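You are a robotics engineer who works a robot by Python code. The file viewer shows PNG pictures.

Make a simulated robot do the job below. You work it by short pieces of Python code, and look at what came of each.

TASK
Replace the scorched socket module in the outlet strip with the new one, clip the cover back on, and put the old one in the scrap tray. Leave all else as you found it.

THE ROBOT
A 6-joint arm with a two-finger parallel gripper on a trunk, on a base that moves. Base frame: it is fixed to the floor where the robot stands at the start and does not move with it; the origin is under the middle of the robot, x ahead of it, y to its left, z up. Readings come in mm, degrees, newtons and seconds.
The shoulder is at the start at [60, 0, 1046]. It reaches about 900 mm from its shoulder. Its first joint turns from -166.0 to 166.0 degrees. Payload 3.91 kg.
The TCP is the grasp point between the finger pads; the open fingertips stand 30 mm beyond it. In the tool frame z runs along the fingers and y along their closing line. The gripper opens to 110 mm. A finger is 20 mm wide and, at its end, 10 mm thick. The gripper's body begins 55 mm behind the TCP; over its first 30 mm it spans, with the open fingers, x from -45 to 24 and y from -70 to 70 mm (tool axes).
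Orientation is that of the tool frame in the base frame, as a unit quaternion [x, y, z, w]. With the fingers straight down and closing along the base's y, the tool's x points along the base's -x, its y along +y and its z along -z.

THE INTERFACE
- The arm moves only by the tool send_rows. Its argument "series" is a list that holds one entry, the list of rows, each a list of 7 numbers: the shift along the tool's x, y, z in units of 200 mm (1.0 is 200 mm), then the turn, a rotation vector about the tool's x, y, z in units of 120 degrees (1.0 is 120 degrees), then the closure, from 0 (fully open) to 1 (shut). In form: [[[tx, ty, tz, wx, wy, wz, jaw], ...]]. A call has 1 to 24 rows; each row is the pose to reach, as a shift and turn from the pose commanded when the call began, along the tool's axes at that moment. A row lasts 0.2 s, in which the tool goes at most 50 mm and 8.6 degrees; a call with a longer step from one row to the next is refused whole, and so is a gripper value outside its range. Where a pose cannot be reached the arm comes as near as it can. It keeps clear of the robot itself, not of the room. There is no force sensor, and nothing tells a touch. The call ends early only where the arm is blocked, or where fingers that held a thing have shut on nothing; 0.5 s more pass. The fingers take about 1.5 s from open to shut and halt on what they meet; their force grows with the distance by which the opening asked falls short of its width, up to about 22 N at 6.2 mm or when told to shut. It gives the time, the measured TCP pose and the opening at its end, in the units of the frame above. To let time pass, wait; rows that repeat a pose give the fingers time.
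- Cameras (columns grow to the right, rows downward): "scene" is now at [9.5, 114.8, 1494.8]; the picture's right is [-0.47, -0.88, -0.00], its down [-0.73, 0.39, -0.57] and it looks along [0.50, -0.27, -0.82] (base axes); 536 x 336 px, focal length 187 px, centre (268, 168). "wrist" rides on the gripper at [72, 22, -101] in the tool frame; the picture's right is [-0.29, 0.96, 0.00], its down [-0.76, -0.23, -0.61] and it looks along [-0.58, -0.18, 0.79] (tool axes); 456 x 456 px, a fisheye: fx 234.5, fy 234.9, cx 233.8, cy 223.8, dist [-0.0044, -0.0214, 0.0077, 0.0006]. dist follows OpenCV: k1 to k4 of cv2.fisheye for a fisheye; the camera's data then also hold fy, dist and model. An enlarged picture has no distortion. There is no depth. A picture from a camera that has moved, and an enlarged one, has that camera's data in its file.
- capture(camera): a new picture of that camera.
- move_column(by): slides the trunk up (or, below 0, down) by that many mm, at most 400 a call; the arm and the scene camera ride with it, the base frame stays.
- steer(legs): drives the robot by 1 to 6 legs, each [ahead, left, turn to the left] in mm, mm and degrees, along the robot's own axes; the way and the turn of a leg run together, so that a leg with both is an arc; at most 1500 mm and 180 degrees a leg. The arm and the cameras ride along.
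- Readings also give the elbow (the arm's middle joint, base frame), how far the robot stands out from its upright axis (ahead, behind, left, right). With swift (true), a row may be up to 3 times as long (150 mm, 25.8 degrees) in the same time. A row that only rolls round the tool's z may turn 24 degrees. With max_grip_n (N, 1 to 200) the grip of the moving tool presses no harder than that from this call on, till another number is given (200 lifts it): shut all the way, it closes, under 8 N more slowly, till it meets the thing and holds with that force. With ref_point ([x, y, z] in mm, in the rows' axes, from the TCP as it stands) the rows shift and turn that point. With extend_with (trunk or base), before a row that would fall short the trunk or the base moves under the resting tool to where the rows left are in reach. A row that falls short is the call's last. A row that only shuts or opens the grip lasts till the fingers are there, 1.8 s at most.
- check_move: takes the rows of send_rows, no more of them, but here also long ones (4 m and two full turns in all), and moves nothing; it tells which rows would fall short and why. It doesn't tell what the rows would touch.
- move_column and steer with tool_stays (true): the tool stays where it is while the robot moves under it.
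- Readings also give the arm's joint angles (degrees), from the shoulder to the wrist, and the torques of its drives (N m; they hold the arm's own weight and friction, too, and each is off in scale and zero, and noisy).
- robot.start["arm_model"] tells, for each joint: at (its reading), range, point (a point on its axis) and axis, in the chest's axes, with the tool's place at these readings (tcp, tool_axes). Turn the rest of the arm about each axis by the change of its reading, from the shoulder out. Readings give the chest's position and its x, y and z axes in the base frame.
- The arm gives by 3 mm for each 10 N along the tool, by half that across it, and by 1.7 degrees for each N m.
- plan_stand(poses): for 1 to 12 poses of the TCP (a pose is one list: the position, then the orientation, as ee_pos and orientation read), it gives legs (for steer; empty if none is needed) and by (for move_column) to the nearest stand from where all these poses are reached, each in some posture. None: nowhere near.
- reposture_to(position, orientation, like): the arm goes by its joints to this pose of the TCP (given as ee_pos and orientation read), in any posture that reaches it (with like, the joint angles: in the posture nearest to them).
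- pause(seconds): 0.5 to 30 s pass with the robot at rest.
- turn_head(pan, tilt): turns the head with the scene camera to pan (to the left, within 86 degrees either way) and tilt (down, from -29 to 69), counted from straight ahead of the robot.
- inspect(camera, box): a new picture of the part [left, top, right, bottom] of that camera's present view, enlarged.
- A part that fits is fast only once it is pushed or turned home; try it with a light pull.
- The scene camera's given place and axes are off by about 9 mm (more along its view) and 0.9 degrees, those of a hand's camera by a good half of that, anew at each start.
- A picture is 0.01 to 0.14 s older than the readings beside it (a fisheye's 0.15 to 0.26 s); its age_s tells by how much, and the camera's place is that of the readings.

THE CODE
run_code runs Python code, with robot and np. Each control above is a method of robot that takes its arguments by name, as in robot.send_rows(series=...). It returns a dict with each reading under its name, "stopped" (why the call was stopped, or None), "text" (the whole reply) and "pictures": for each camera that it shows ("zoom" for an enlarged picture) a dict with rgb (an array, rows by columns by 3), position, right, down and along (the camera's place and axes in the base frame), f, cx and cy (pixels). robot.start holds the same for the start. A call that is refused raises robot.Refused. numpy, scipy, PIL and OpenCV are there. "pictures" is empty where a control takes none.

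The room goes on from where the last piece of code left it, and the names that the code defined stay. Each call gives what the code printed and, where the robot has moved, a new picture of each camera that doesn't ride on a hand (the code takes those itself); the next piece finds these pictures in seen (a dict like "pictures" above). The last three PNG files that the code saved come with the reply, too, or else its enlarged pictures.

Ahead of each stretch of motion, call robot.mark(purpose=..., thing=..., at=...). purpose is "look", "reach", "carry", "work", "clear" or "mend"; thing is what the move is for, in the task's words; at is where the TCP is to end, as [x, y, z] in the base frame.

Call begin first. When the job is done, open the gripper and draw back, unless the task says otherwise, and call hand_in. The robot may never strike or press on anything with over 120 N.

Request:
begin()

```text
The code runs in /workdir/runs/start0.
time: 0.0
ee_pos: [119.6, -487.8, 1032.7]
orientation: [0.001, 1.0, -0.001, 0.0]
width: 110.0
joint angles: [83.0, 34.0, 0.0, 73.0, 0.0, 73.1, -83.0]
joint torques: [-0.37, -10.08, -0.92, -5.46, -0.15, 0.11, 0.09]
elbow: [81.0, -179.6, 1362.5]
trunk travel left (down, up): [-486.0, 104.0]
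robot x, y, heading: [-1.9, -1.5, -0.1]
stands out: [296.0, 296.0, 296.0, 558.0]
chest position: [0.8, -1.0, 1046.5]
chest axes: [[1.0, 0.0, 0.0001], [0.0, 1.0, 0.0007], [-0.0001, -0.0007, 1.0]]
head pan, tilt: [-28.0, 55.4]
at 0 s; pictures: scene
```

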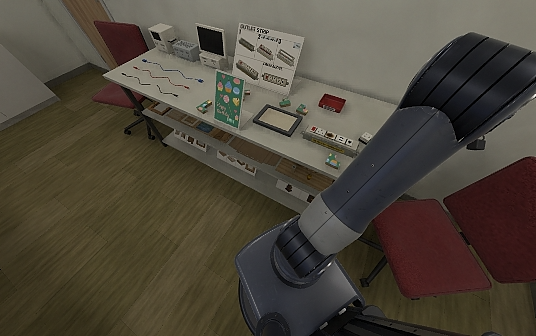

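```python
print(robot.start.keys())
print(robot.start['arm_model'])
from PIL import Image
def sv(p,name):
    Image.fromarray(np.asarray(p['rgb']).astype(np.uint8)).save(name)
r=robot.inspect(camera='scene',box=[225,15,315,105]); print(r['text']); sv(r['pictures']['zoom'],'a.png')
r=robot.inspect(camera='scene',box=[290,90,390,180]); sv(r['pictures']['zoom'],'b.png')
r=robot.inspect(camera='scene',box=[190,60,330,150]); sv(r['pictures']['zoom'],'c.png')
print({k:v for k,v in r['pictures']['zoom'].items() if k!='rgb'}, r['pictures']['zoom']['rgb'].shape)
```

```text
dict_keys(['stopped', 'text', 'time', 'ee_pos', 'orientation', 'width', 'joint angles', 'joint torques', 'elbow', 'trunk travel left (down, up)', 'robot x, y, heading', 'stands out', 'chest position', 'chest axes', 'head pan, tilt', 'pictures', 'arm_model'])
{'at': [82.98, 33.97, 0.0, 72.97, 0.01, 73.06, -83.0], 'range': [[-164.0, 164.0], [-84.0, 118.0], [0.0, 0.0], [2.0, 152.0], [-164.0, 164.0], [-115.0, 115.0], [-172.0, 172.0]], 'point': [[60.1, 0.6, -165.5], [60.2, 0.7, 0.2], [67.6, -59.8, 90.7], [82.0, -176.3, 318.9], [93.5, -269.7, 258.9], [120.2, -486.7, 192.5], [120.2, -486.7, 122.5]], 'axis': [[-0.0001, -0.0007, -1.0], [0.9925, 0.1223, -0.0002], [0.0, 0.0, 0.0], [0.9925, 0.1223, -0.0002], [0.1169, -0.9496, -0.2908], [0.9925, 0.1223, -0.0001], [0.0, -0.0007, -1.0]], 'slides': [False, False, False, False, False, False, False], 'tcp': [120.2, -486.8, -12.5], 'tool_axes': [[-1.0, -0.0004, 0.0], [-0.0004, 1.0, -0.0007], [0.0, -0.0007, -1.0]]}
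3.73 times; it has an f, cx and cy of its own
{'position': array([   9.5,  114.8, 1494.8]), 'right': array([-4.689e-01, -8.832e-01, -7.000e-04]), 'down': array([-0.727 ,  0.3864, -0.5676]), 'along': array([ 0.5016, -0.2657, -0.8233]), 'f': 697.2, 'cx': 297.9, 'cy': 403.2, 'age_s': 0.106} (336, 536, 3)
at 0 s; pictures: a.png, b.png, c.png
```

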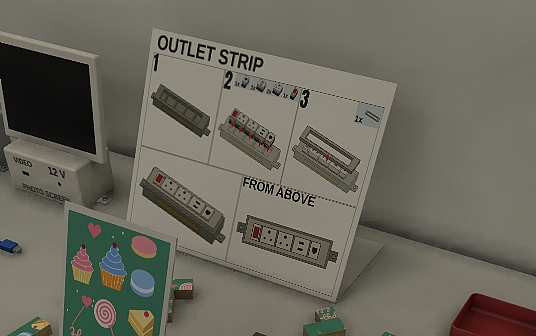

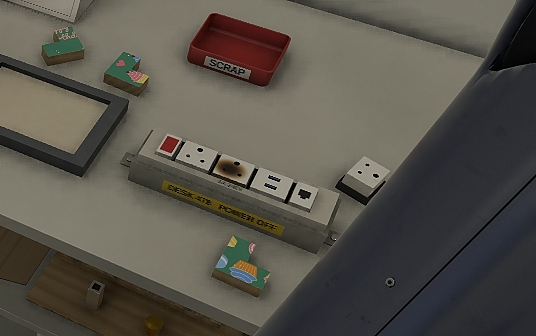

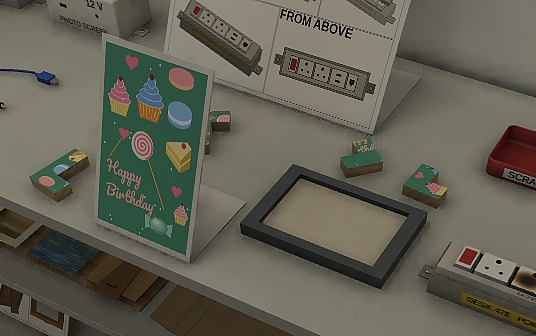

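```python
import cv2
def zoom(cam,box,name,scale=2):
    r=robot.inspect(camera=cam,box=box); p=r['pictures']['zoom']
    im=np.asarray(p['rgb']).astype(np.uint8)
    im=cv2.resize(im,None,fx=scale,fy=scale,interpolation=cv2.INTER_CUBIC)
    Image.fromarray(im).save(name)
    print(name,r['text'],{k:v for k,v in p.items() if k!='rgb'})
    return p
p1=zoom('scene',[228,20,312,66],'a.png')
p2=zoom('scene',[222,50,306,100],'b.png')
p3=zoom('scene',[296,115,380,165],'c.png')
```

```text
a.png 6.38 times; it has an f, cx and cy of its own {'position': array([   9.5,  114.8, 1494.8]), 'right': array([-4.689e-01, -8.832e-01, -7.000e-04]), 'down': array([-0.727 ,  0.3864, -0.5676]), 'along': array([ 0.5016, -0.2657, -0.8233]), 'f': 1191.6, 'cx': 255.2, 'cy': 965.6, 'age_s': 0.106}
b.png 6.38 times; it has an f, cx and cy of its own {'position': array([   9.5,  114.8, 1494.8]), 'right': array([-4.689e-01, -8.832e-01, -7.000e-04]), 'down': array([-0.727 ,  0.3864, -0.5676]), 'along': array([ 0.5016, -0.2657, -0.8233]), 'f': 1191.6, 'cx': 293.5, 'cy': 761.4, 'age_s': 0.106}
c.png 6.38 times; it has an f, cx and cy of its own {'position': array([   9.5,  114.8, 1494.8]), 'right': array([-4.689e-01, -8.832e-01, -7.000e-04]), 'down': array([-0.727 ,  0.3864, -0.5676]), 'along': array([ 0.5016, -0.2657, -0.8233]), 'f': 1191.6, 'cx': -178.7, 'cy': 346.7, 'age_s': 0.106}
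at 0 s; pictures: a.png, b.png, c.png
```

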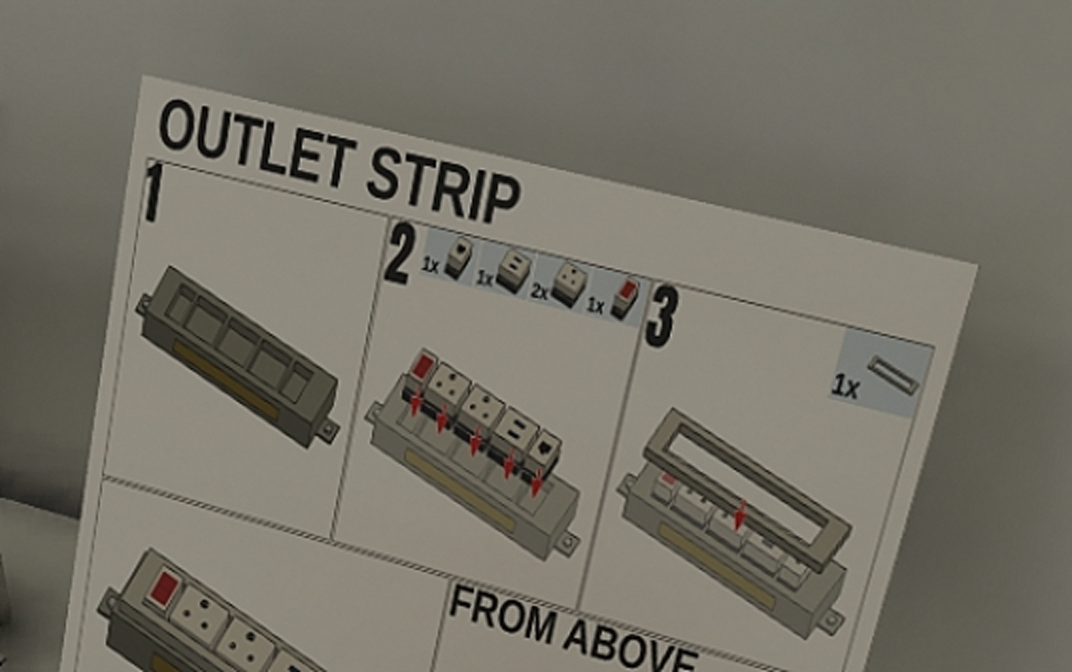

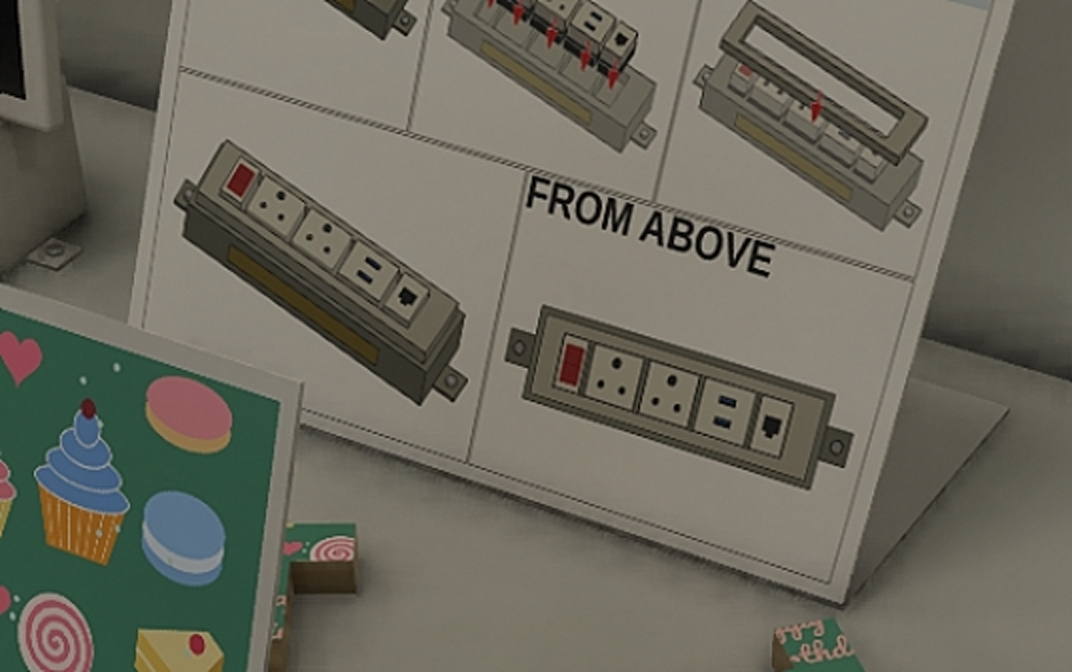

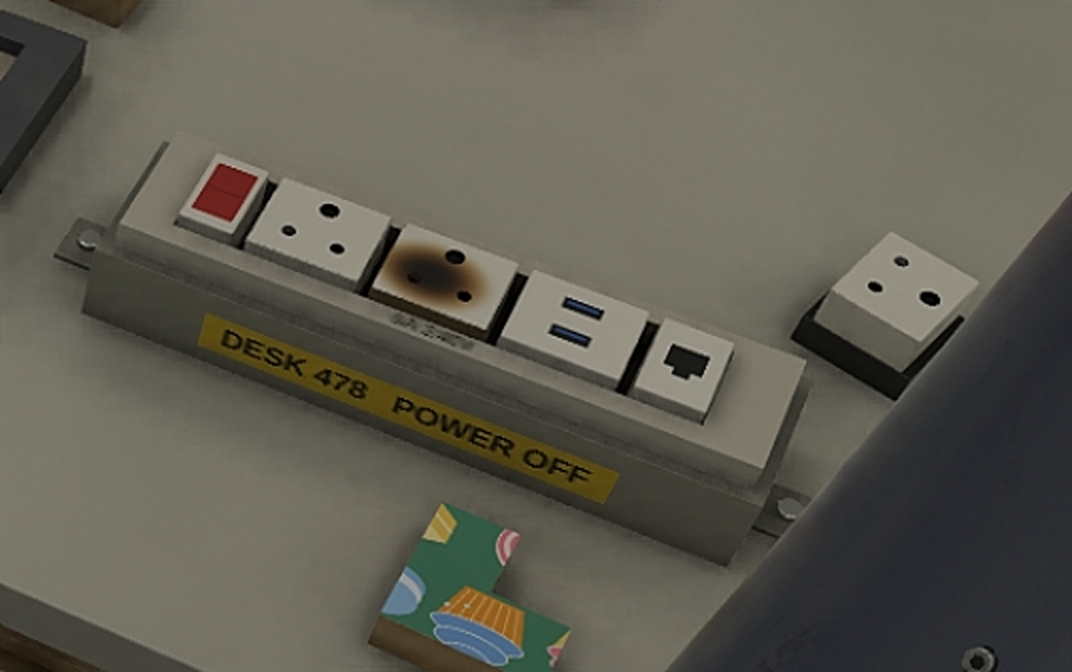

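```python
r=robot.capture(camera='wrist'); w0=r['pictures']['wrist']; print({k:v for k,v in w0.items() if k!='rgb'})
Image.fromarray(cv2.resize(w0['rgb'],None,fx=2,fy=2,interpolation=cv2.INTER_CUBIC)).save('a.png')
s0=robot.capture(camera='scene')['pictures']['scene']
Image.fromarray(cv2.resize(s0['rgb'],None,fx=2.5,fy=2.5,interpolation=cv2.INTER_CUBIC)).save('b.png')
def ray(p,u,v):
    if 'dist' in p and p.get('dist') is not None:
        K=np.array([[p['f'],0,p['cx']],[0,p['fy'],p['cy']],[0,0,1.]])
        x,y=cv2.fisheye.undistortPoints(np.array([[[u,v]]],float),K,np.array(p['dist'],float))[0,0]
    else:
        x,y=(u-p['cx'])/p['f'],(v-p['cy'])/p['f']
    d=x*np.array(p['right'])+y*np.array(p['down'])+np.array(p['along'])
    return np.array(p['position'],float),d/np.linalg.norm(d)
def onz(p,u,v,z):
    o,d=ray(p,u,v); return o+d*(z-o[2])/d[2]
for z in (700,750,800,850):
    print(z,[onz(p3,u/2,v/2,z).round() for u,v in [(83,313),(727,566),(895,398),(0,583)]])
    print('  table',[onz(s0,u,v,z).round() for u,v in [(103,75),(340,178),(398,104)]])
```

```text
{'position': array([  49.7, -464.9, 1131.6]), 'right': array([0.2885, 0.9575, 0.001 ]), 'down': array([ 0.7601, -0.2296,  0.6079]), 'along': array([ 0.5823, -0.1746, -0.794 ]), 'f': 234.5, 'cx': 233.8, 'cy': 223.8, 'fy': 234.9, 'dist': array([-0.0044, -0.0214,  0.0077,  0.0006]), 'model': 'fisheye', 'age_s': 0.217}
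700 [array([ 585., -417.,  700.]), array([ 337., -575.,  700.]), array([ 374., -706.,  700.]), array([ 473., -300.,  700.])]
  table [array([1890.,  589.,  700.]), array([ 272., -430.,  700.]), array([  545., -1164.,   700.])]
750 [array([ 549., -384.,  750.]), array([ 317., -531.,  750.]), array([ 351., -654.,  750.]), array([ 444., -274.,  750.])]
  table [array([1771.,  559.,  750.]), array([ 255., -396.,  750.]), array([  512., -1084.,   750.])]
800 [array([ 513., -350.,  800.]), array([ 296., -488.,  800.]), array([ 328., -603.,  800.]), array([ 415., -248.,  800.])]
  table [array([1653.,  529.,  800.]), array([ 239., -362.,  800.]), array([  478., -1003.,   800.])]
850 [array([ 477., -317.,  850.]), array([ 275., -445.,  850.]), array([ 305., -551.,  850.]), array([ 386., -222.,  850.])]
  table [array([1535.,  499.,  850.]), array([ 222., -327.,  850.]), array([ 444., -923.,  850.])]
at 0 s; pictures: a.png, b.png
```

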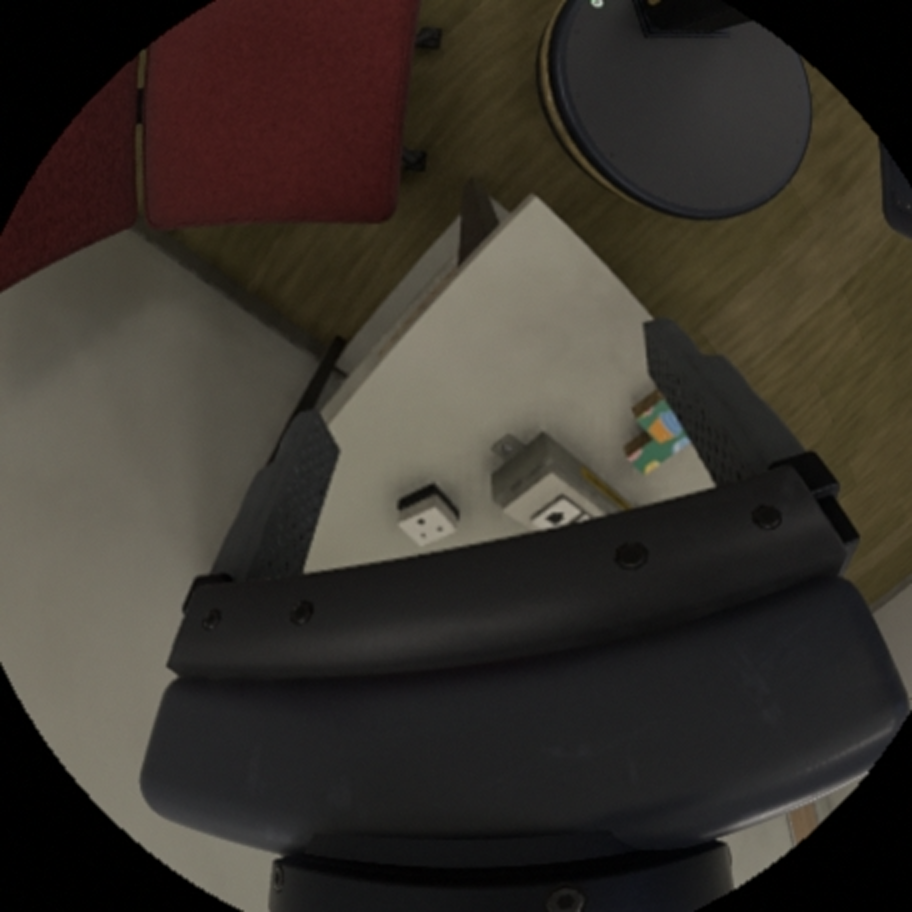

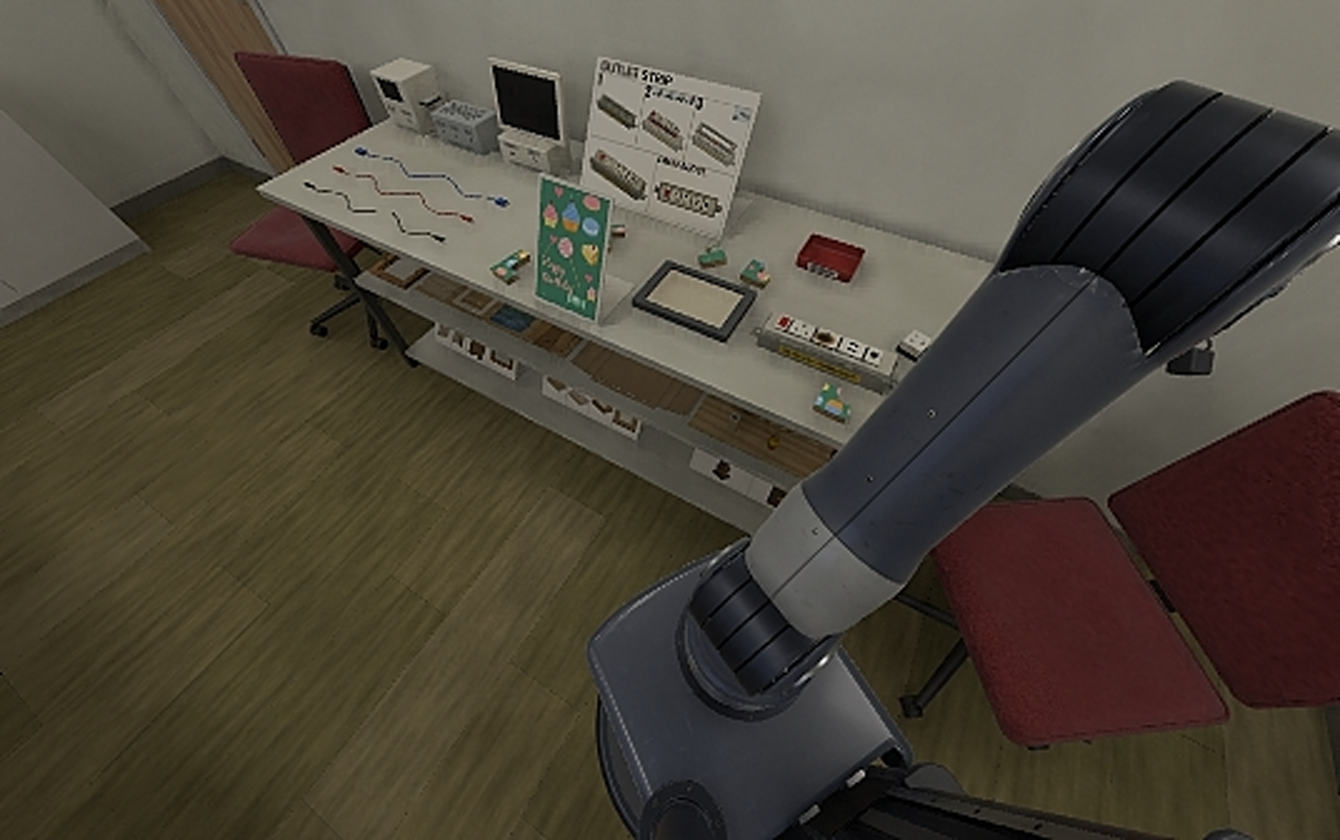

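```python
q1=zoom('wrist',[185,205,325,285],'a.png')
q2=zoom('wrist',[235,180,355,280],'b.png')
p4=zoom('scene',[300,130,390,186],'c.png')
```

```text
a.png 3.05 times; it has an f, cx and cy of its own {'position': array([  49.7, -464.9, 1131.6]), 'right': array([0.2885, 0.9575, 0.001 ]), 'down': array([ 0.7601, -0.2296,  0.6079]), 'along': array([ 0.5823, -0.1746, -0.794 ]), 'f': 715.7, 'cx': 154.5, 'cy': 157.1, 'age_s': 0.217}
b.png 3.36 times; it has an f, cx and cy of its own {'position': array([  49.7, -464.9, 1131.6]), 'right': array([0.2885, 0.9575, 0.001 ]), 'down': array([ 0.7601, -0.2296,  0.6079]), 'along': array([ 0.5823, -0.1746, -0.794 ]), 'f': 788.3, 'cx': -4.2, 'cy': 203.6, 'age_s': 0.217}
c.png 5.95 times; it has an f, cx and cy of its own {'position': array([   9.5,  114.8, 1494.8]), 'right': array([-4.689e-01, -8.832e-01, -7.000e-04]), 'down': array([-0.727 ,  0.3864, -0.5676]), 'along': array([ 0.5016, -0.2657, -0.8233]), 'f': 1112.2, 'cx': -190.6, 'cy': 227.6, 'age_s': 0.106}
at 0 s; pictures: a.png, b.png, c.png
```

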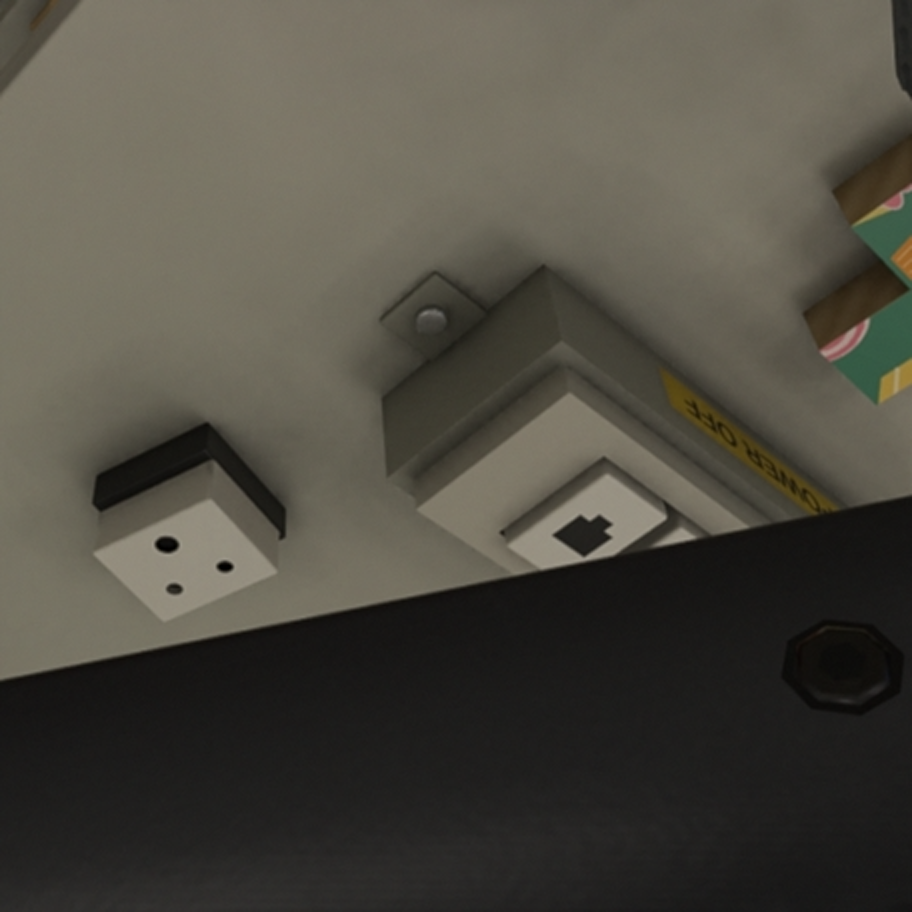

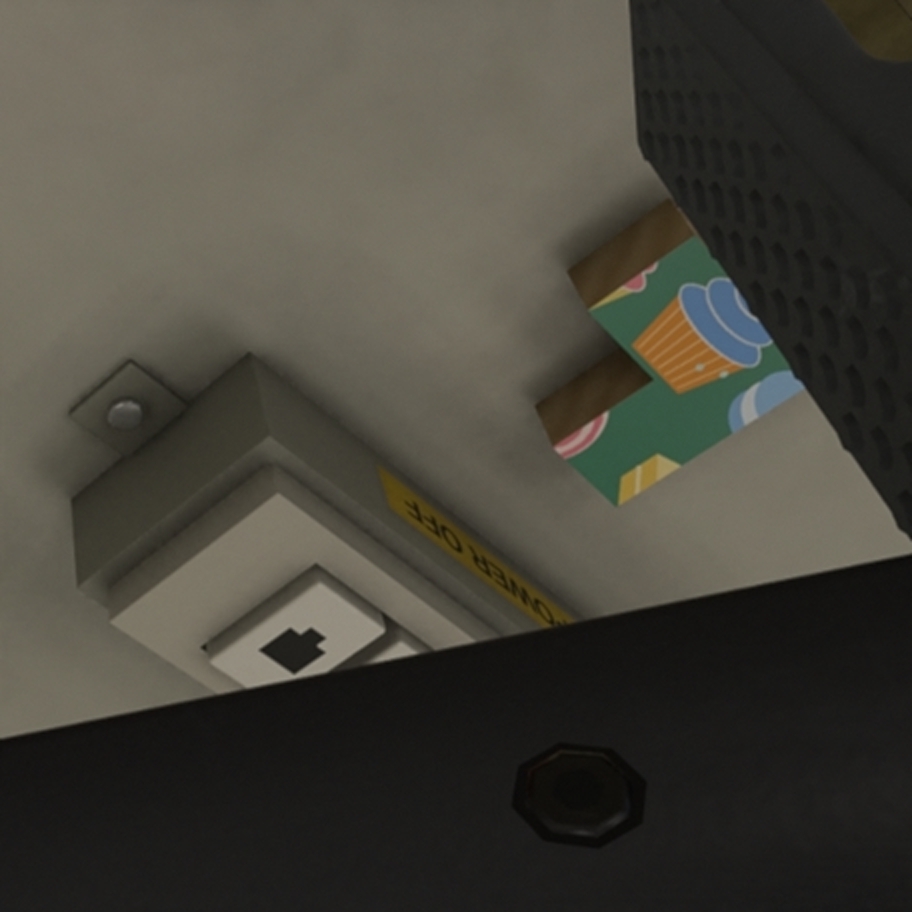

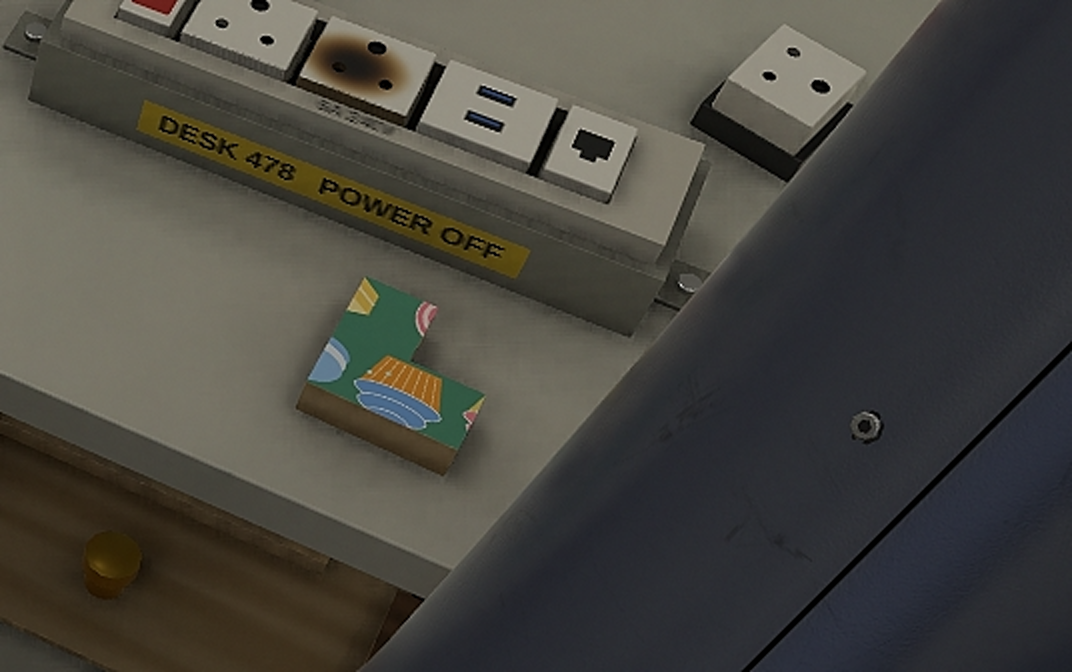

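```python
def R2(p,u,v,s=2): return ray(p,(u+0.5)/s-0.5,(v+0.5)/s-0.5)
def tri(rays):
    A=np.zeros((3,3));b=np.zeros(3)
    for o,d in rays:
        M=np.eye(3)-np.outer(d,d);A+=M;b+=M@o
    x=np.linalg.solve(A,b)
    return x,[float(np.linalg.norm(np.cross(x-o,d)).round(1)) for o,d in rays]
pairs={'new big':((167,544),(821,87)),'new s1':((225,566),(769,76)),'new s2':((175,589),(793,52)),
'screw':((431,321),(689,282)),'base bot front':((545,265),(630,336)),'cover top front':((569,391),(662,246)),'cover top back':((417,509),(703,142)),
'rj':((583,535),(594,146)),'newbase bottom':((207,424),(788,180))}
for k,(a,b) in pairs.items():
    x,e=tri([R2(q1,*a),R2(p4,*b)]);print(k,x.round(1),e)
for k,(a,b) in {'puz1':((618,506),(366,277)),'puz2':((651,379),(413,360)),'puz3':((590,311),(485,395))}.items():
    x,e=tri([R2(q2,*a),R2(p4,*b)]);print(k,x.round(1),e)
```

```text
new big [ 331.1 -593.4  848.5] [5.5, 5.5]
new s1 [ 345.9 -580.9  847.2] [5.5, 5.5]
new s2 [ 351.1 -598.6  847.4] [5.7, 5.7]
screw [ 292.7 -503.3  822.7] [4.0, 4.0]
base bot front [ 285.7 -469.4  818.2] [3.3, 3.3]
cover top front [ 294.  -470.9  861.3] [3.7, 3.7]
cover top back [ 324.1 -518.1  862.3] [5.1, 5.1]
rj [ 340.5 -476.7  866.9] [4.1, 4.1]
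newbase bottom [ 314.  -576.5  820. ] [5.0, 5.0]
puz1 [ 350.1 -389.3  830.6] [3.0, 3.0]
puz2 [ 310.4 -379.5  831.1] [2.7, 2.7]
puz3 [ 285.2 -392.2  831.9] [2.3, 2.3]
at 0 s; pictures: none, as the robot has not moved
```

```python
def Z2(p,u,v,z,s=2):
    o,d=R2(p,u,v,s); return o+d*(z-o[2])/d[2]
cov=[Z2(p3,u,v,861.5) for u,v in [(118,222),(176,132),(806,360),(762,470)]]
print(np.round(cov,1)); print([np.linalg.norm(cov[i]-cov[i-1]).round(1) for i in range(4)])
a=cov[0]-cov[3]; print(np.degrees(np.arctan2(a[1],a[0])), np.mean(cov,0))
old=[Z2(p3,u,v,867) for u,v in [(371,287),(407,223),(518,264),(487,331)]]
print(np.round(old,1),[np.linalg.norm(old[i]-old[i-1]).round(1) for i in range(4)],np.mean(old,0))
new=[Z2(p3,u,v,848) for u,v in [(831,289),(891,232),(978,282),(919,342)]]
print(np.round(new,1),[np.linalg.norm(new[i]-new[i-1]).round(1) for i in range(4)],np.mean(new,0))
def proj(p,X):
    X=np.atleast_2d(X)-np.array(p['position'])
    c=np.stack([X@np.array(p['right']),X@np.array(p['down']),X@np.array(p['along'])],1)
    if p.get('dist') is not None:
        r=np.hypot(c[:,0],c[:,1]);th=np.arctan2(r,c[:,2]);k=p['dist']
        td=th*(1+k[0]*th**2+k[1]*th**4+k[2]*th**6+k[3]*th**8)
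        return np.stack([p['cx']+p['f']*td*c[:,0]/np.maximum(r,1e-9),p['cy']+p['fy']*td*c[:,1]/np.maximum(r,1e-9)],1)
    return np.stack([p['cx']+p['f']*c[:,0]/c[:,2],p['cy']+p['f']*c[:,1]/c[:,2]],1)
def ortho(p,z,x0,x1,y0,y1,s=1.5,name='a.png',grid=50):
    xs=np.arange(x0,x1,1/s);ys=np.arange(y1,y0,-1/s)
    X,Y=np.meshgrid(xs,ys);uv=proj(p,np.stack([X.ravel(),Y.ravel(),np.full(X.size,z)],1)).astype(np.float32)
    im=cv2.remap(np.asarray(p['rgb']),uv[:,0].reshape(X.shape),uv[:,1].reshape(X.shape),cv2.INTER_CUBIC)
    for x in range(int(np.ceil(x0/grid)*grid),x1,grid):
        cv2.line(im,(int((x-x0)*s),0),(int((x-x0)*s),im.shape[0]),(0,160,255),1);cv2.putText(im,str(x),(int((x-x0)*s)+2,12),0,0.4,(255,255,0),1)
    for y in range(int(np.ceil(y0/grid)*grid),y1,grid):
        cv2.line(im,(0,int((y1-y)*s)),(im.shape[1],int((y1-y)*s)),(0,160,255),1);cv2.putText(im,str(y),(2,int((y1-y)*s)-2),0,0.4,(255,255,0),1)
    Image.fromarray(im).save(name)
p5=zoom('scene',[260,80,410,190],'b.png')
ortho(p5,818,150,850,-900,-200,1.4,'a.png')
ortho(w0,818,0,600,-900,-200,1.4,'c.png')
```

```text
[[ 501.2 -346.7  861.5]
 [ 531.3 -394.2  861.5]
 [ 328.4 -524.2  861.5]
 [ 297.  -474.4  861.5]]
[np.float64(240.8), np.float64(56.2), np.float64(241.0), np.float64(58.8)]
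32.01146481961671 [ 414.47616407 -434.88679821  861.5       ]
[[ 426.4 -404.8  867. ]
 [ 446.3 -436.9  867. ]
 [ 410.5 -459.4  867. ]
 [ 389.6 -428.   867. ]] [np.float64(43.5), np.float64(37.7), np.float64(42.3), np.float64(37.8)] [ 418.18817877 -432.28870097  867.        ]
[[ 357.6 -571.5  848. ]
 [ 369.3 -613.   848. ]
 [ 334.5 -622.6  848. ]
 [ 322.4 -580.7  848. ]] [np.float64(36.4), np.float64(43.2), np.float64(36.1), np.float64(43.6)] [ 345.95150661 -596.94187729  848.        ]
b.png 3.05 times; it has an f, cx and cy of its own {'position': array([   9.5,  114.8, 1494.8]), 'right': array([-4.689e-01, -8.832e-01, -7.000e-04]), 'down': array([-0.727 ,  0.3864, -0.5676]), 'along': array([ 0.5016, -0.2657, -0.8233]), 'f': 570.4, 'cx': 63.3, 'cy': 268.8, 'age_s': 0.106}
at 0 s; pictures: b.png, a.png, c.png
```

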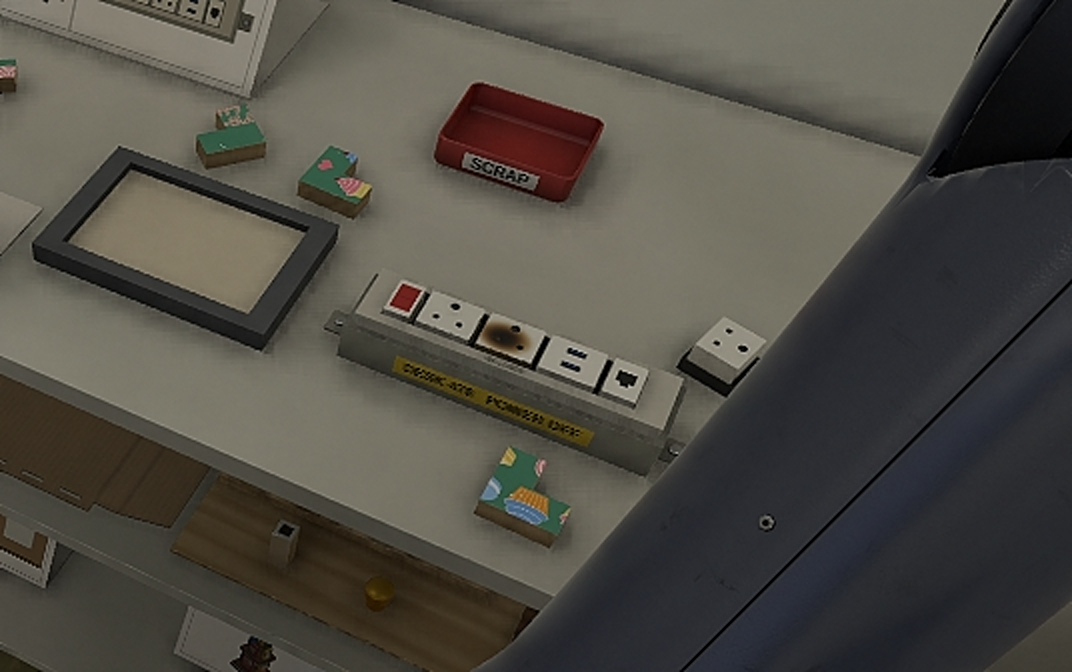

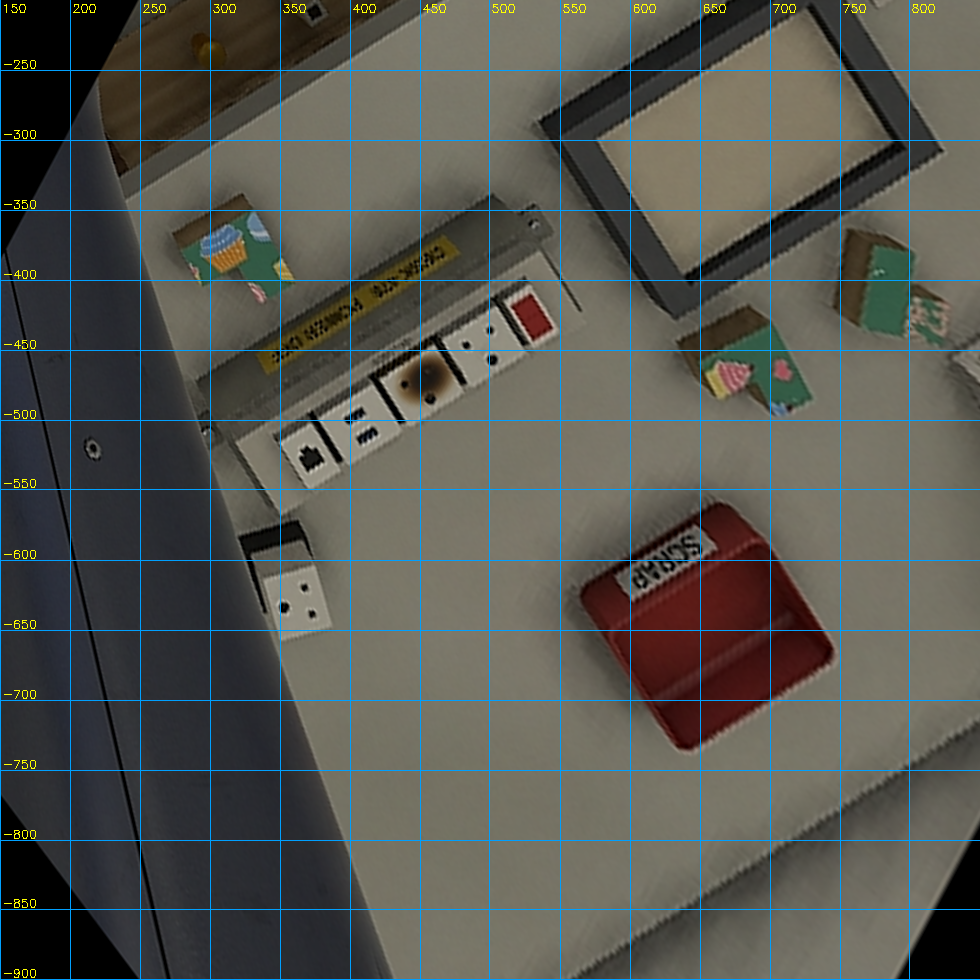

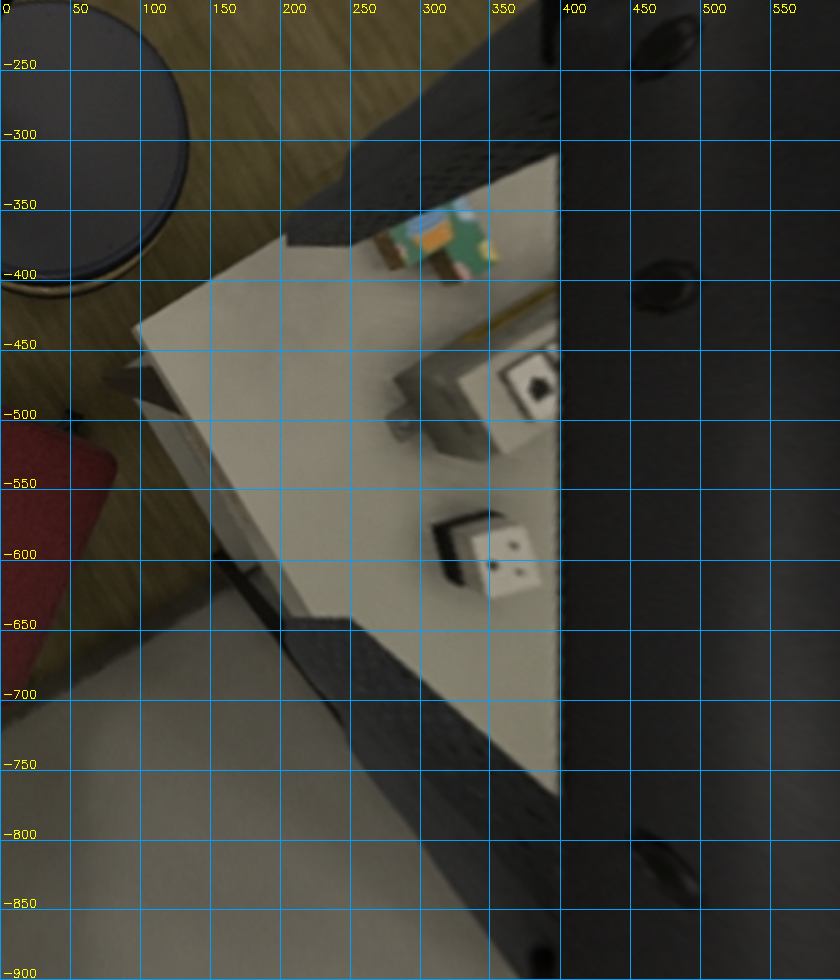

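```python
from scipy.spatial.transform import Rotation as Rot, Slerp
R0=Rot.from_matrix(np.diag([-1.,1,-1]))
def Ryaw(a): return Rot.from_euler('z',a,degrees=True)*R0
cmd={'p':np.array(robot.start['ee_pos'],float),'R':Rot.from_quat(robot.start['orientation']),'j':0.0}
last=robot.start; log=[]
def jaw(w): return float(np.clip(1-w/110,0,1))
def mkrows(poses):
    Ri=cmd['R'].inv()
    return [[*map(float,Ri.apply(p-cmd['p'])/200),*map(float,np.degrees((Ri*R).as_rotvec())/120),float(j)] for p,R,j in poses]
def show(r):
    e=(Rot.from_quat(r['orientation'])*R0.inv()).as_euler('xyz',degrees=True)
    print('t',r['time'],'pos',r['ee_pos'],'rpy',e.round(2),'w',r['width'],'stop',r['stopped'],'| err',(np.array(r['ee_pos'])-cmd['p']).round(1))
    print('   q',r['joint angles'],'tau',r['joint torques'],'chest',r['chest position'])
def send(poses,**kw):
    global last
    r=robot.send_rows(series=[mkrows(poses)],**kw)
    cmd['p'],cmd['R'],cmd['j']=np.array(poses[-1][0],float),poses[-1][1],poses[-1][2]
    last=r;log.append((dict(cmd),r));show(r)
    if r['stopped']: print(r['text'])
    return r
def ease(t): return 0.5-0.5*np.cos(np.pi*t)
def line(p,R=None,j=None,n=8,frm=None):
    p0,Ra,j0=frm or (cmd['p'],cmd['R'],cmd['j'])
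    R=Ra if R is None else R; j=j0 if j is None else j
    sl=Slerp([0,1],Rot.concatenate([Ra,R]))
    return [(p0+(np.array(p,float)-p0)*ease(i/n),sl(ease(i/n)),j0+(j-j0)*ease(i/n)) for i in range(1,n+1)]
P=line([412,-430,965],Ryaw(32),jaw(82),n=12)
print(robot.check_move(series=[mkrows(P+[(np.array([412,-430,884.]),Ryaw(32),0.3),(np.array([635,-635,930.]),Ryaw(32),0.3),(np.array([635,-635,860.]),Ryaw(32),0.3),(np.array([343,-592,860.]),Ryaw(-74),0.3)])])['text'])
robot.mark(purpose='reach',thing='cover of the outlet strip',at=[412,-430,965])
rA=send(P)
wA=robot.capture(camera='wrist')['pictures']['wrist']; print({k:v for k,v in wA.items() if k!='rgb'})
def big(p,name,s=2): Image.fromarray(cv2.resize(p['rgb'],None,fx=s,fy=s,interpolation=cv2.INTER_CUBIC)).save(name)
big(wA,'a.png')
```

```text
would fall short: row 14, 15, 16 (row 14: joint 3 at its end (1 is at the shoulder); short by 163.0 mm and 0.0 degrees; another posture of the arm reaches the last pose; with extend_with the robot looks for a place from which the rows are in reach)
t 3.5 pos [411.3, -428.2, 966.1] rpy [-0.14 -0.08 31.94] w 83.0 stop None | err [-0.7  1.8  1.1]
   q [50.7, 47.3, 0.0, 62.8, 0.1, 69.8, -82.6] tau [-0.04, -12.28, -0.69, -4.74, -0.18, 0.0, 0.03] chest [0.8, -0.6, 1045.7]
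{'position': array([ 337.7, -446.7, 1066.1]), 'right': array([-0.2589,  0.9659, -0.0022]), 'down': array([0.7659, 0.2066, 0.6088]), 'along': array([ 0.5886,  0.1559, -0.7933]), 'f': 234.5, 'cx': 233.8, 'cy': 223.8, 'fy': 234.9, 'dist': array([-0.0044, -0.0214,  0.0077,  0.0006]), 'model': 'fisheye', 'age_s': 0.224}
at 4 s; pictures: scene, a.png
```

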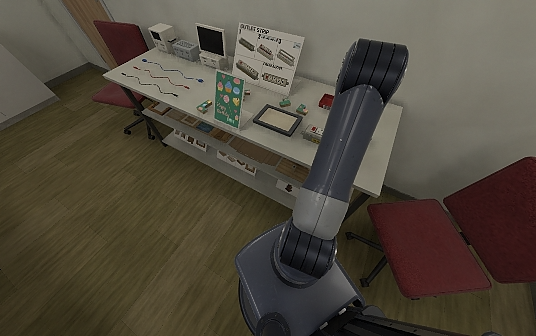

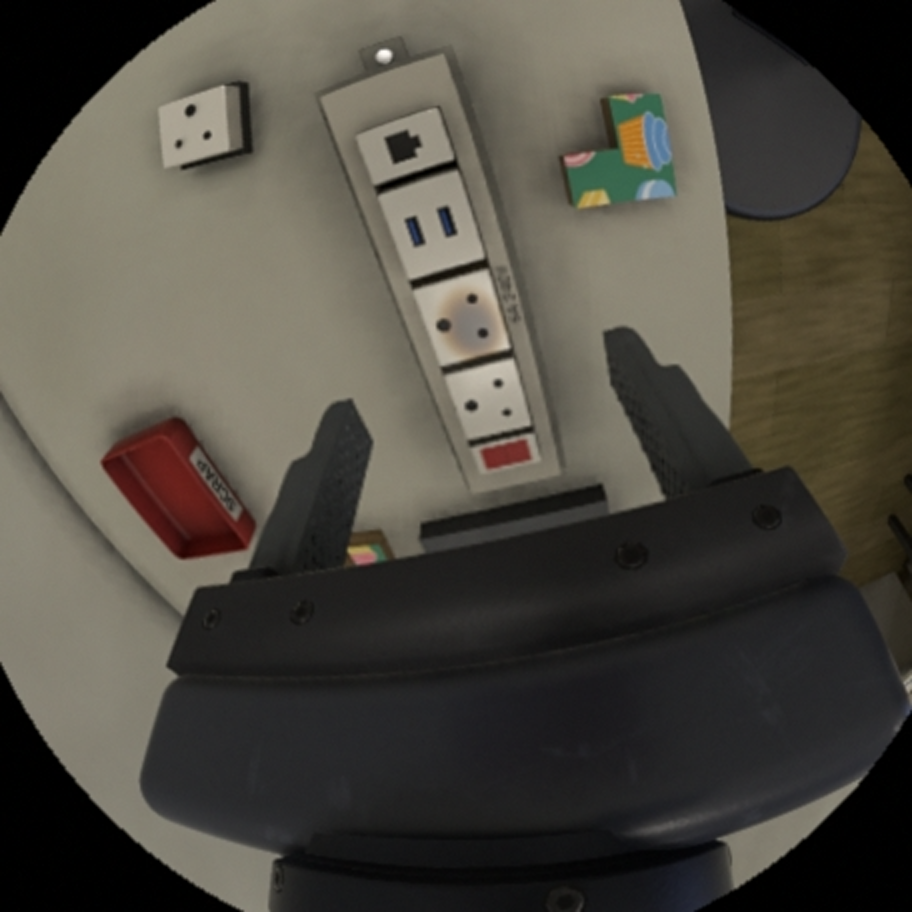

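```python
def pose7(p,R): return [*map(float,p),*map(float,R.as_quat())]
U=np.array([np.cos(np.radians(32)),np.sin(np.radians(32)),0]);N=np.array([-U[1],U[0],0])
base=[pose7([412,-430,884],Ryaw(32)),pose7([343,-592,860],Ryaw(-74)),pose7([515,-550,850],Ryaw(32))]
for tilt in (0,10,20):
    Rt=Rot.from_rotvec(-U*np.radians(tilt))*Ryaw(32)
    print(tilt,Rt.apply([0,0,1]).round(2),robot.plan_stand(poses=base+[pose7([630,-625,865],Rt)])['text'])
print('caster',onz(s0,365,283,20).round(),'lower shelf edge',[onz(s0,u/2.5,v/2.5,z).round() for z in (100,200) for u,v in [(410,352),(750,530)]],'leg foot',onz(s0,413/2.5,367/2.5,0).round())
for X in [onz(s0,413/2.5,367/2.5,0),onz(s0,103,75,818),onz(w0,533/2,197/2,818),onz(w0,475/2,180/2,0)]: print(X.round(),(X@U).round(),(X@N).round())
zA1=zoom('wrist',[140,10,270,140],'a.png')
zA2=zoom('wrist',[180,125,310,255],'b.png')
zA3=zoom('wrist',[65,25,141,101],'c.png')
zA4=zoom('wrist',[40,195,140,295],'d.png')
import os
for f in 'abc': os.utime(f+'.png')
```

```text
0 [ 0.  0. -1.] legs: [[300.0, 0.0, 0.0], [0.0, 0.0, -30.0]]
by: 0.0
10 [ 0.09 -0.15 -0.98] legs: [[150.0, -75.0, 0.0]]
by: 0.0
20 [ 0.18 -0.29 -0.94] legs: [[150.0, -75.0, 0.0]]
by: 0.0
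caster [-229. -497.   20.] lower shelf edge [array([1646.,  435.,  100.]), array([ 374., -360.,  100.]), array([1529.,  412.,  200.]), array([ 348., -326.,  200.])] leg foot [1669.  463.    0.]
[1669.  463.    0.] 1661.0 -492.0
[1611.  518.  818.] 1641.0 -414.0
[  97. -435.  818.] -148.0 -420.0
[ 144. -474.    0.] -129.0 -478.0
a.png 1.78 times; it has an f, cx and cy of its own {'position': array([ 337.7, -446.7, 1066.1]), 'right': array([-0.2589,  0.9659, -0.0022]), 'down': array([0.7659, 0.2066, 0.6088]), 'along': array([ 0.5886,  0.1559, -0.7933]), 'f': 418.2, 'cx': 314.9, 'cy': 612.8, 'age_s': 0.224}
b.png 3.19 times; it has an f, cx and cy of its own {'position': array([ 337.7, -446.7, 1066.1]), 'right': array([-0.2589,  0.9659, -0.0022]), 'down': array([0.7659, 0.2066, 0.6088]), 'along': array([ 0.5886,  0.1559, -0.7933]), 'f': 747.5, 'cx': 186.2, 'cy': 350.3, 'age_s': 0.224}
c.png 1.16 times; it has an f, cx and cy of its own {'position': array([ 337.7, -446.7, 1066.1]), 'right': array([-0.2589,  0.9659, -0.0022]), 'down': array([0.7659, 0.2066, 0.6088]), 'along': array([ 0.5886,  0.1559, -0.7933]), 'f': 272.0, 'cx': 583.1, 'cy': 583.1, 'age_s': 0.224}
d.png 2.63 times; it has an f, cx and cy of its own {'position': array([ 337.7, -446.7, 1066.1]), 'right': array([-0.2589,  0.9659, -0.0022]), 'down': array([0.7659, 0.2066, 0.6088]), 'along': array([ 0.5886,  0.1559, -0.7933]), 'f': 617.8, 'cx': 718.3, 'cy': 147.1, 'age_s': 0.224}
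at 4 s; pictures: scene, b.png, c.png, d.png
```

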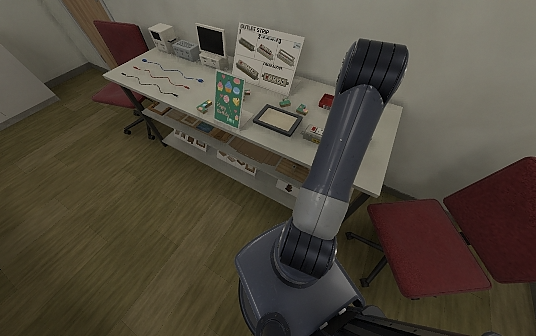

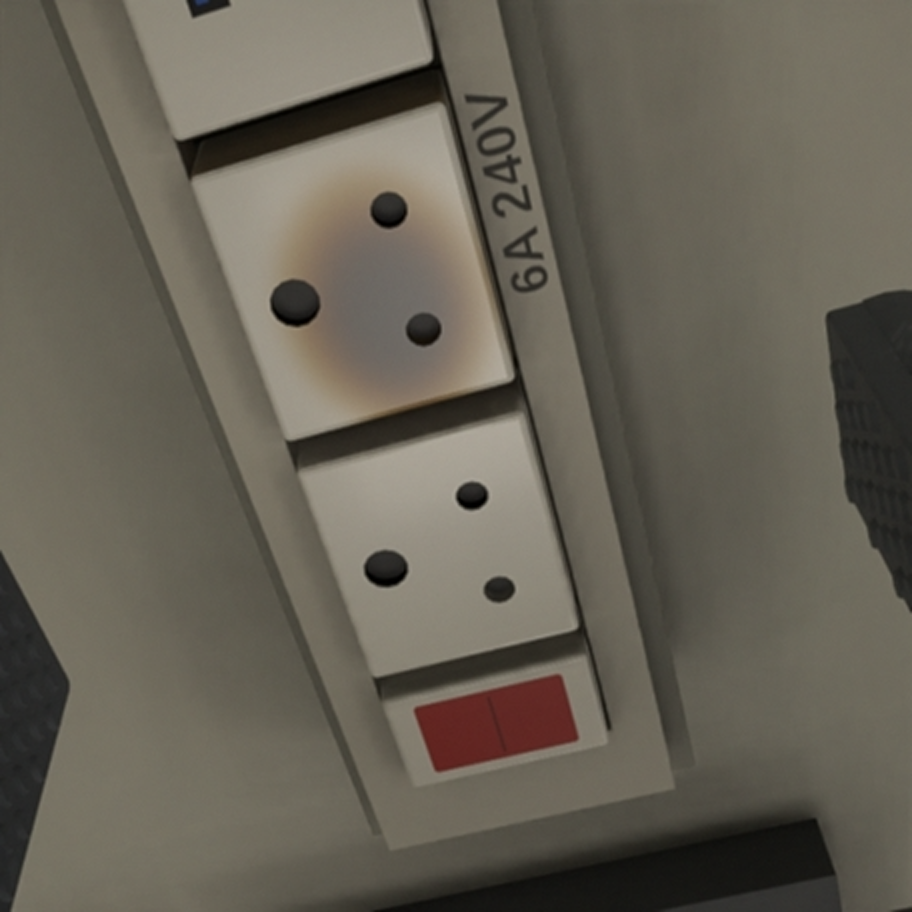

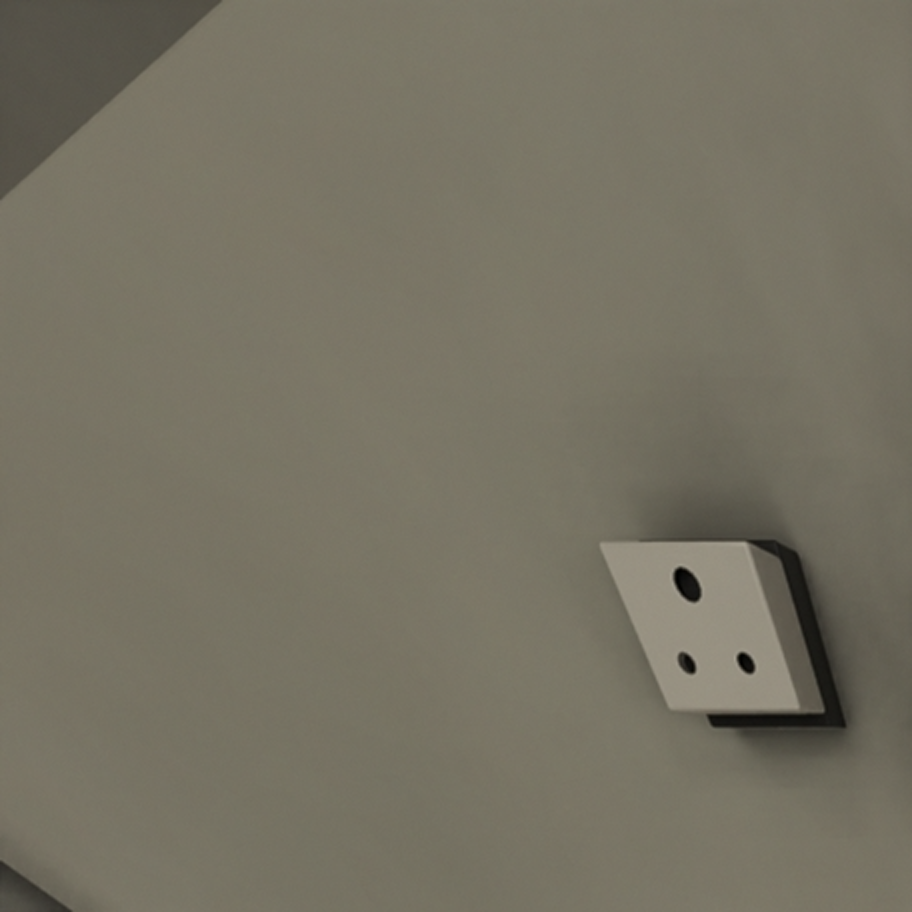

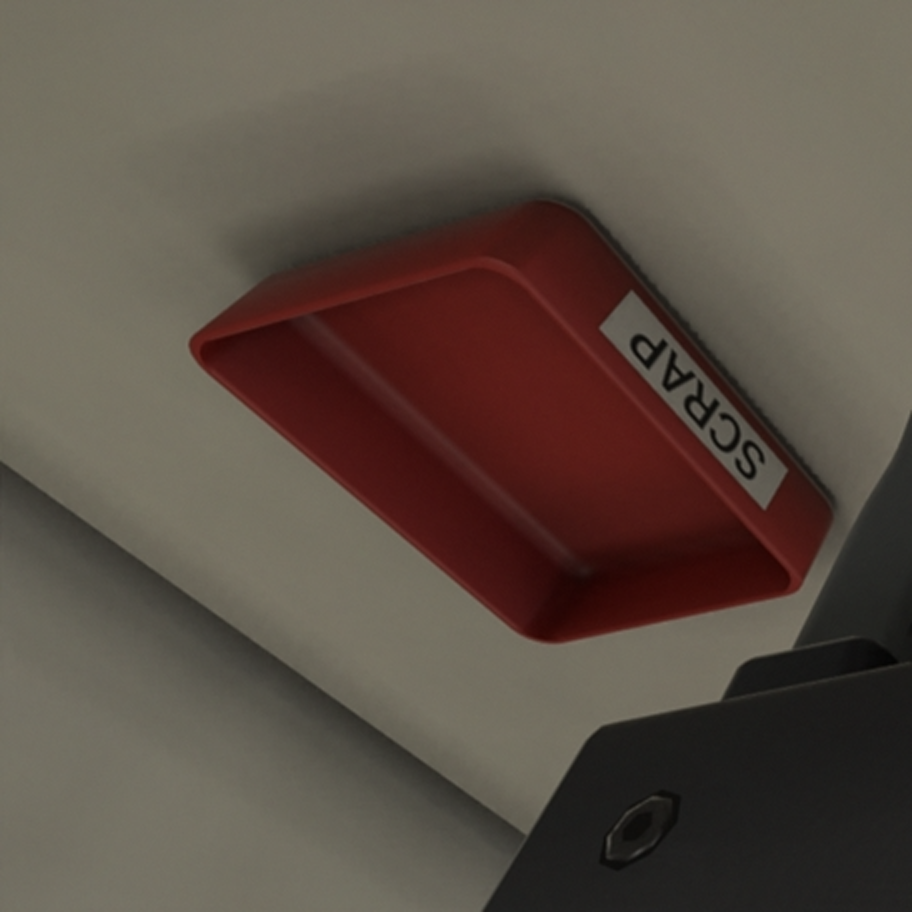

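```python
def zoomat(w,X,rad,cam='wrist'):
    X=np.array(X,float)
    pts=proj(w,[X+rad*np.array([np.cos(a),np.sin(a),0]) for a in np.linspace(0,6.28,12)])
    H,W=w['rgb'].shape[:2]
    b=[max(0,pts[:,0].min()),max(0,pts[:,1].min()),min(W,pts[:,0].max()),min(H,pts[:,1].max())]
    return robot.inspect(camera=cam,box=[int(round(x)) for x in b])['pictures']['zoom']
zA5=zoomat(wA,[338,-590,838],40);zA6=zoomat(wA,[318,-490,850],48);zA7=zoomat(wA,[320,-378,828],48)
for p,n in ((zA5,'a'),(zA6,'b'),(zA7,'c')): big(p,n+'.png');print(p['f'],p['cx'],p['cy'])
zA8=robot.inspect(camera='wrist',box=[130,185,206,261])['pictures']['zoom']
zA9=robot.inspect(camera='wrist',box=[285,150,361,226])['pictures']['zoom']
def caminT(p,r):
    Rt=Rot.from_quat(r['orientation']); C=np.array([p['right'],p['down'],p['along']]).T
    return Rt.inv().apply(np.array(p['position'])-r['ee_pos']),Rt.inv().as_matrix()@C
for p,r in ((w0,robot.start),(wA,rA)): print(*[x.round(4) for x in caminT(p,r)],r['orientation'])
rr=robot.capture(camera='wrist');print(rr['text'])
```

```text
284.9 610.8 610.8
465.7 366.5 755.7
592.0 -28.4 737.7
[ 69.9455  22.5623 -98.9455] [[-0.2866 -0.7606 -0.5826]
 [ 0.9581 -0.2293 -0.1718]
 [-0.0029 -0.6074  0.7943]] [0.001, 1.0, -0.001, 0.0]
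[  72.1076   22.9874 -100.1563] [[-2.913e-01 -7.601e-01 -5.809e-01]
 [ 9.566e-01 -2.313e-01 -1.771e-01]
 [ 2.000e-04 -6.072e-01  7.945e-01]] [-0.275, 0.961, -0.001, 0.001]
taken
at 4 s; pictures: a.png, b.png, c.png
```

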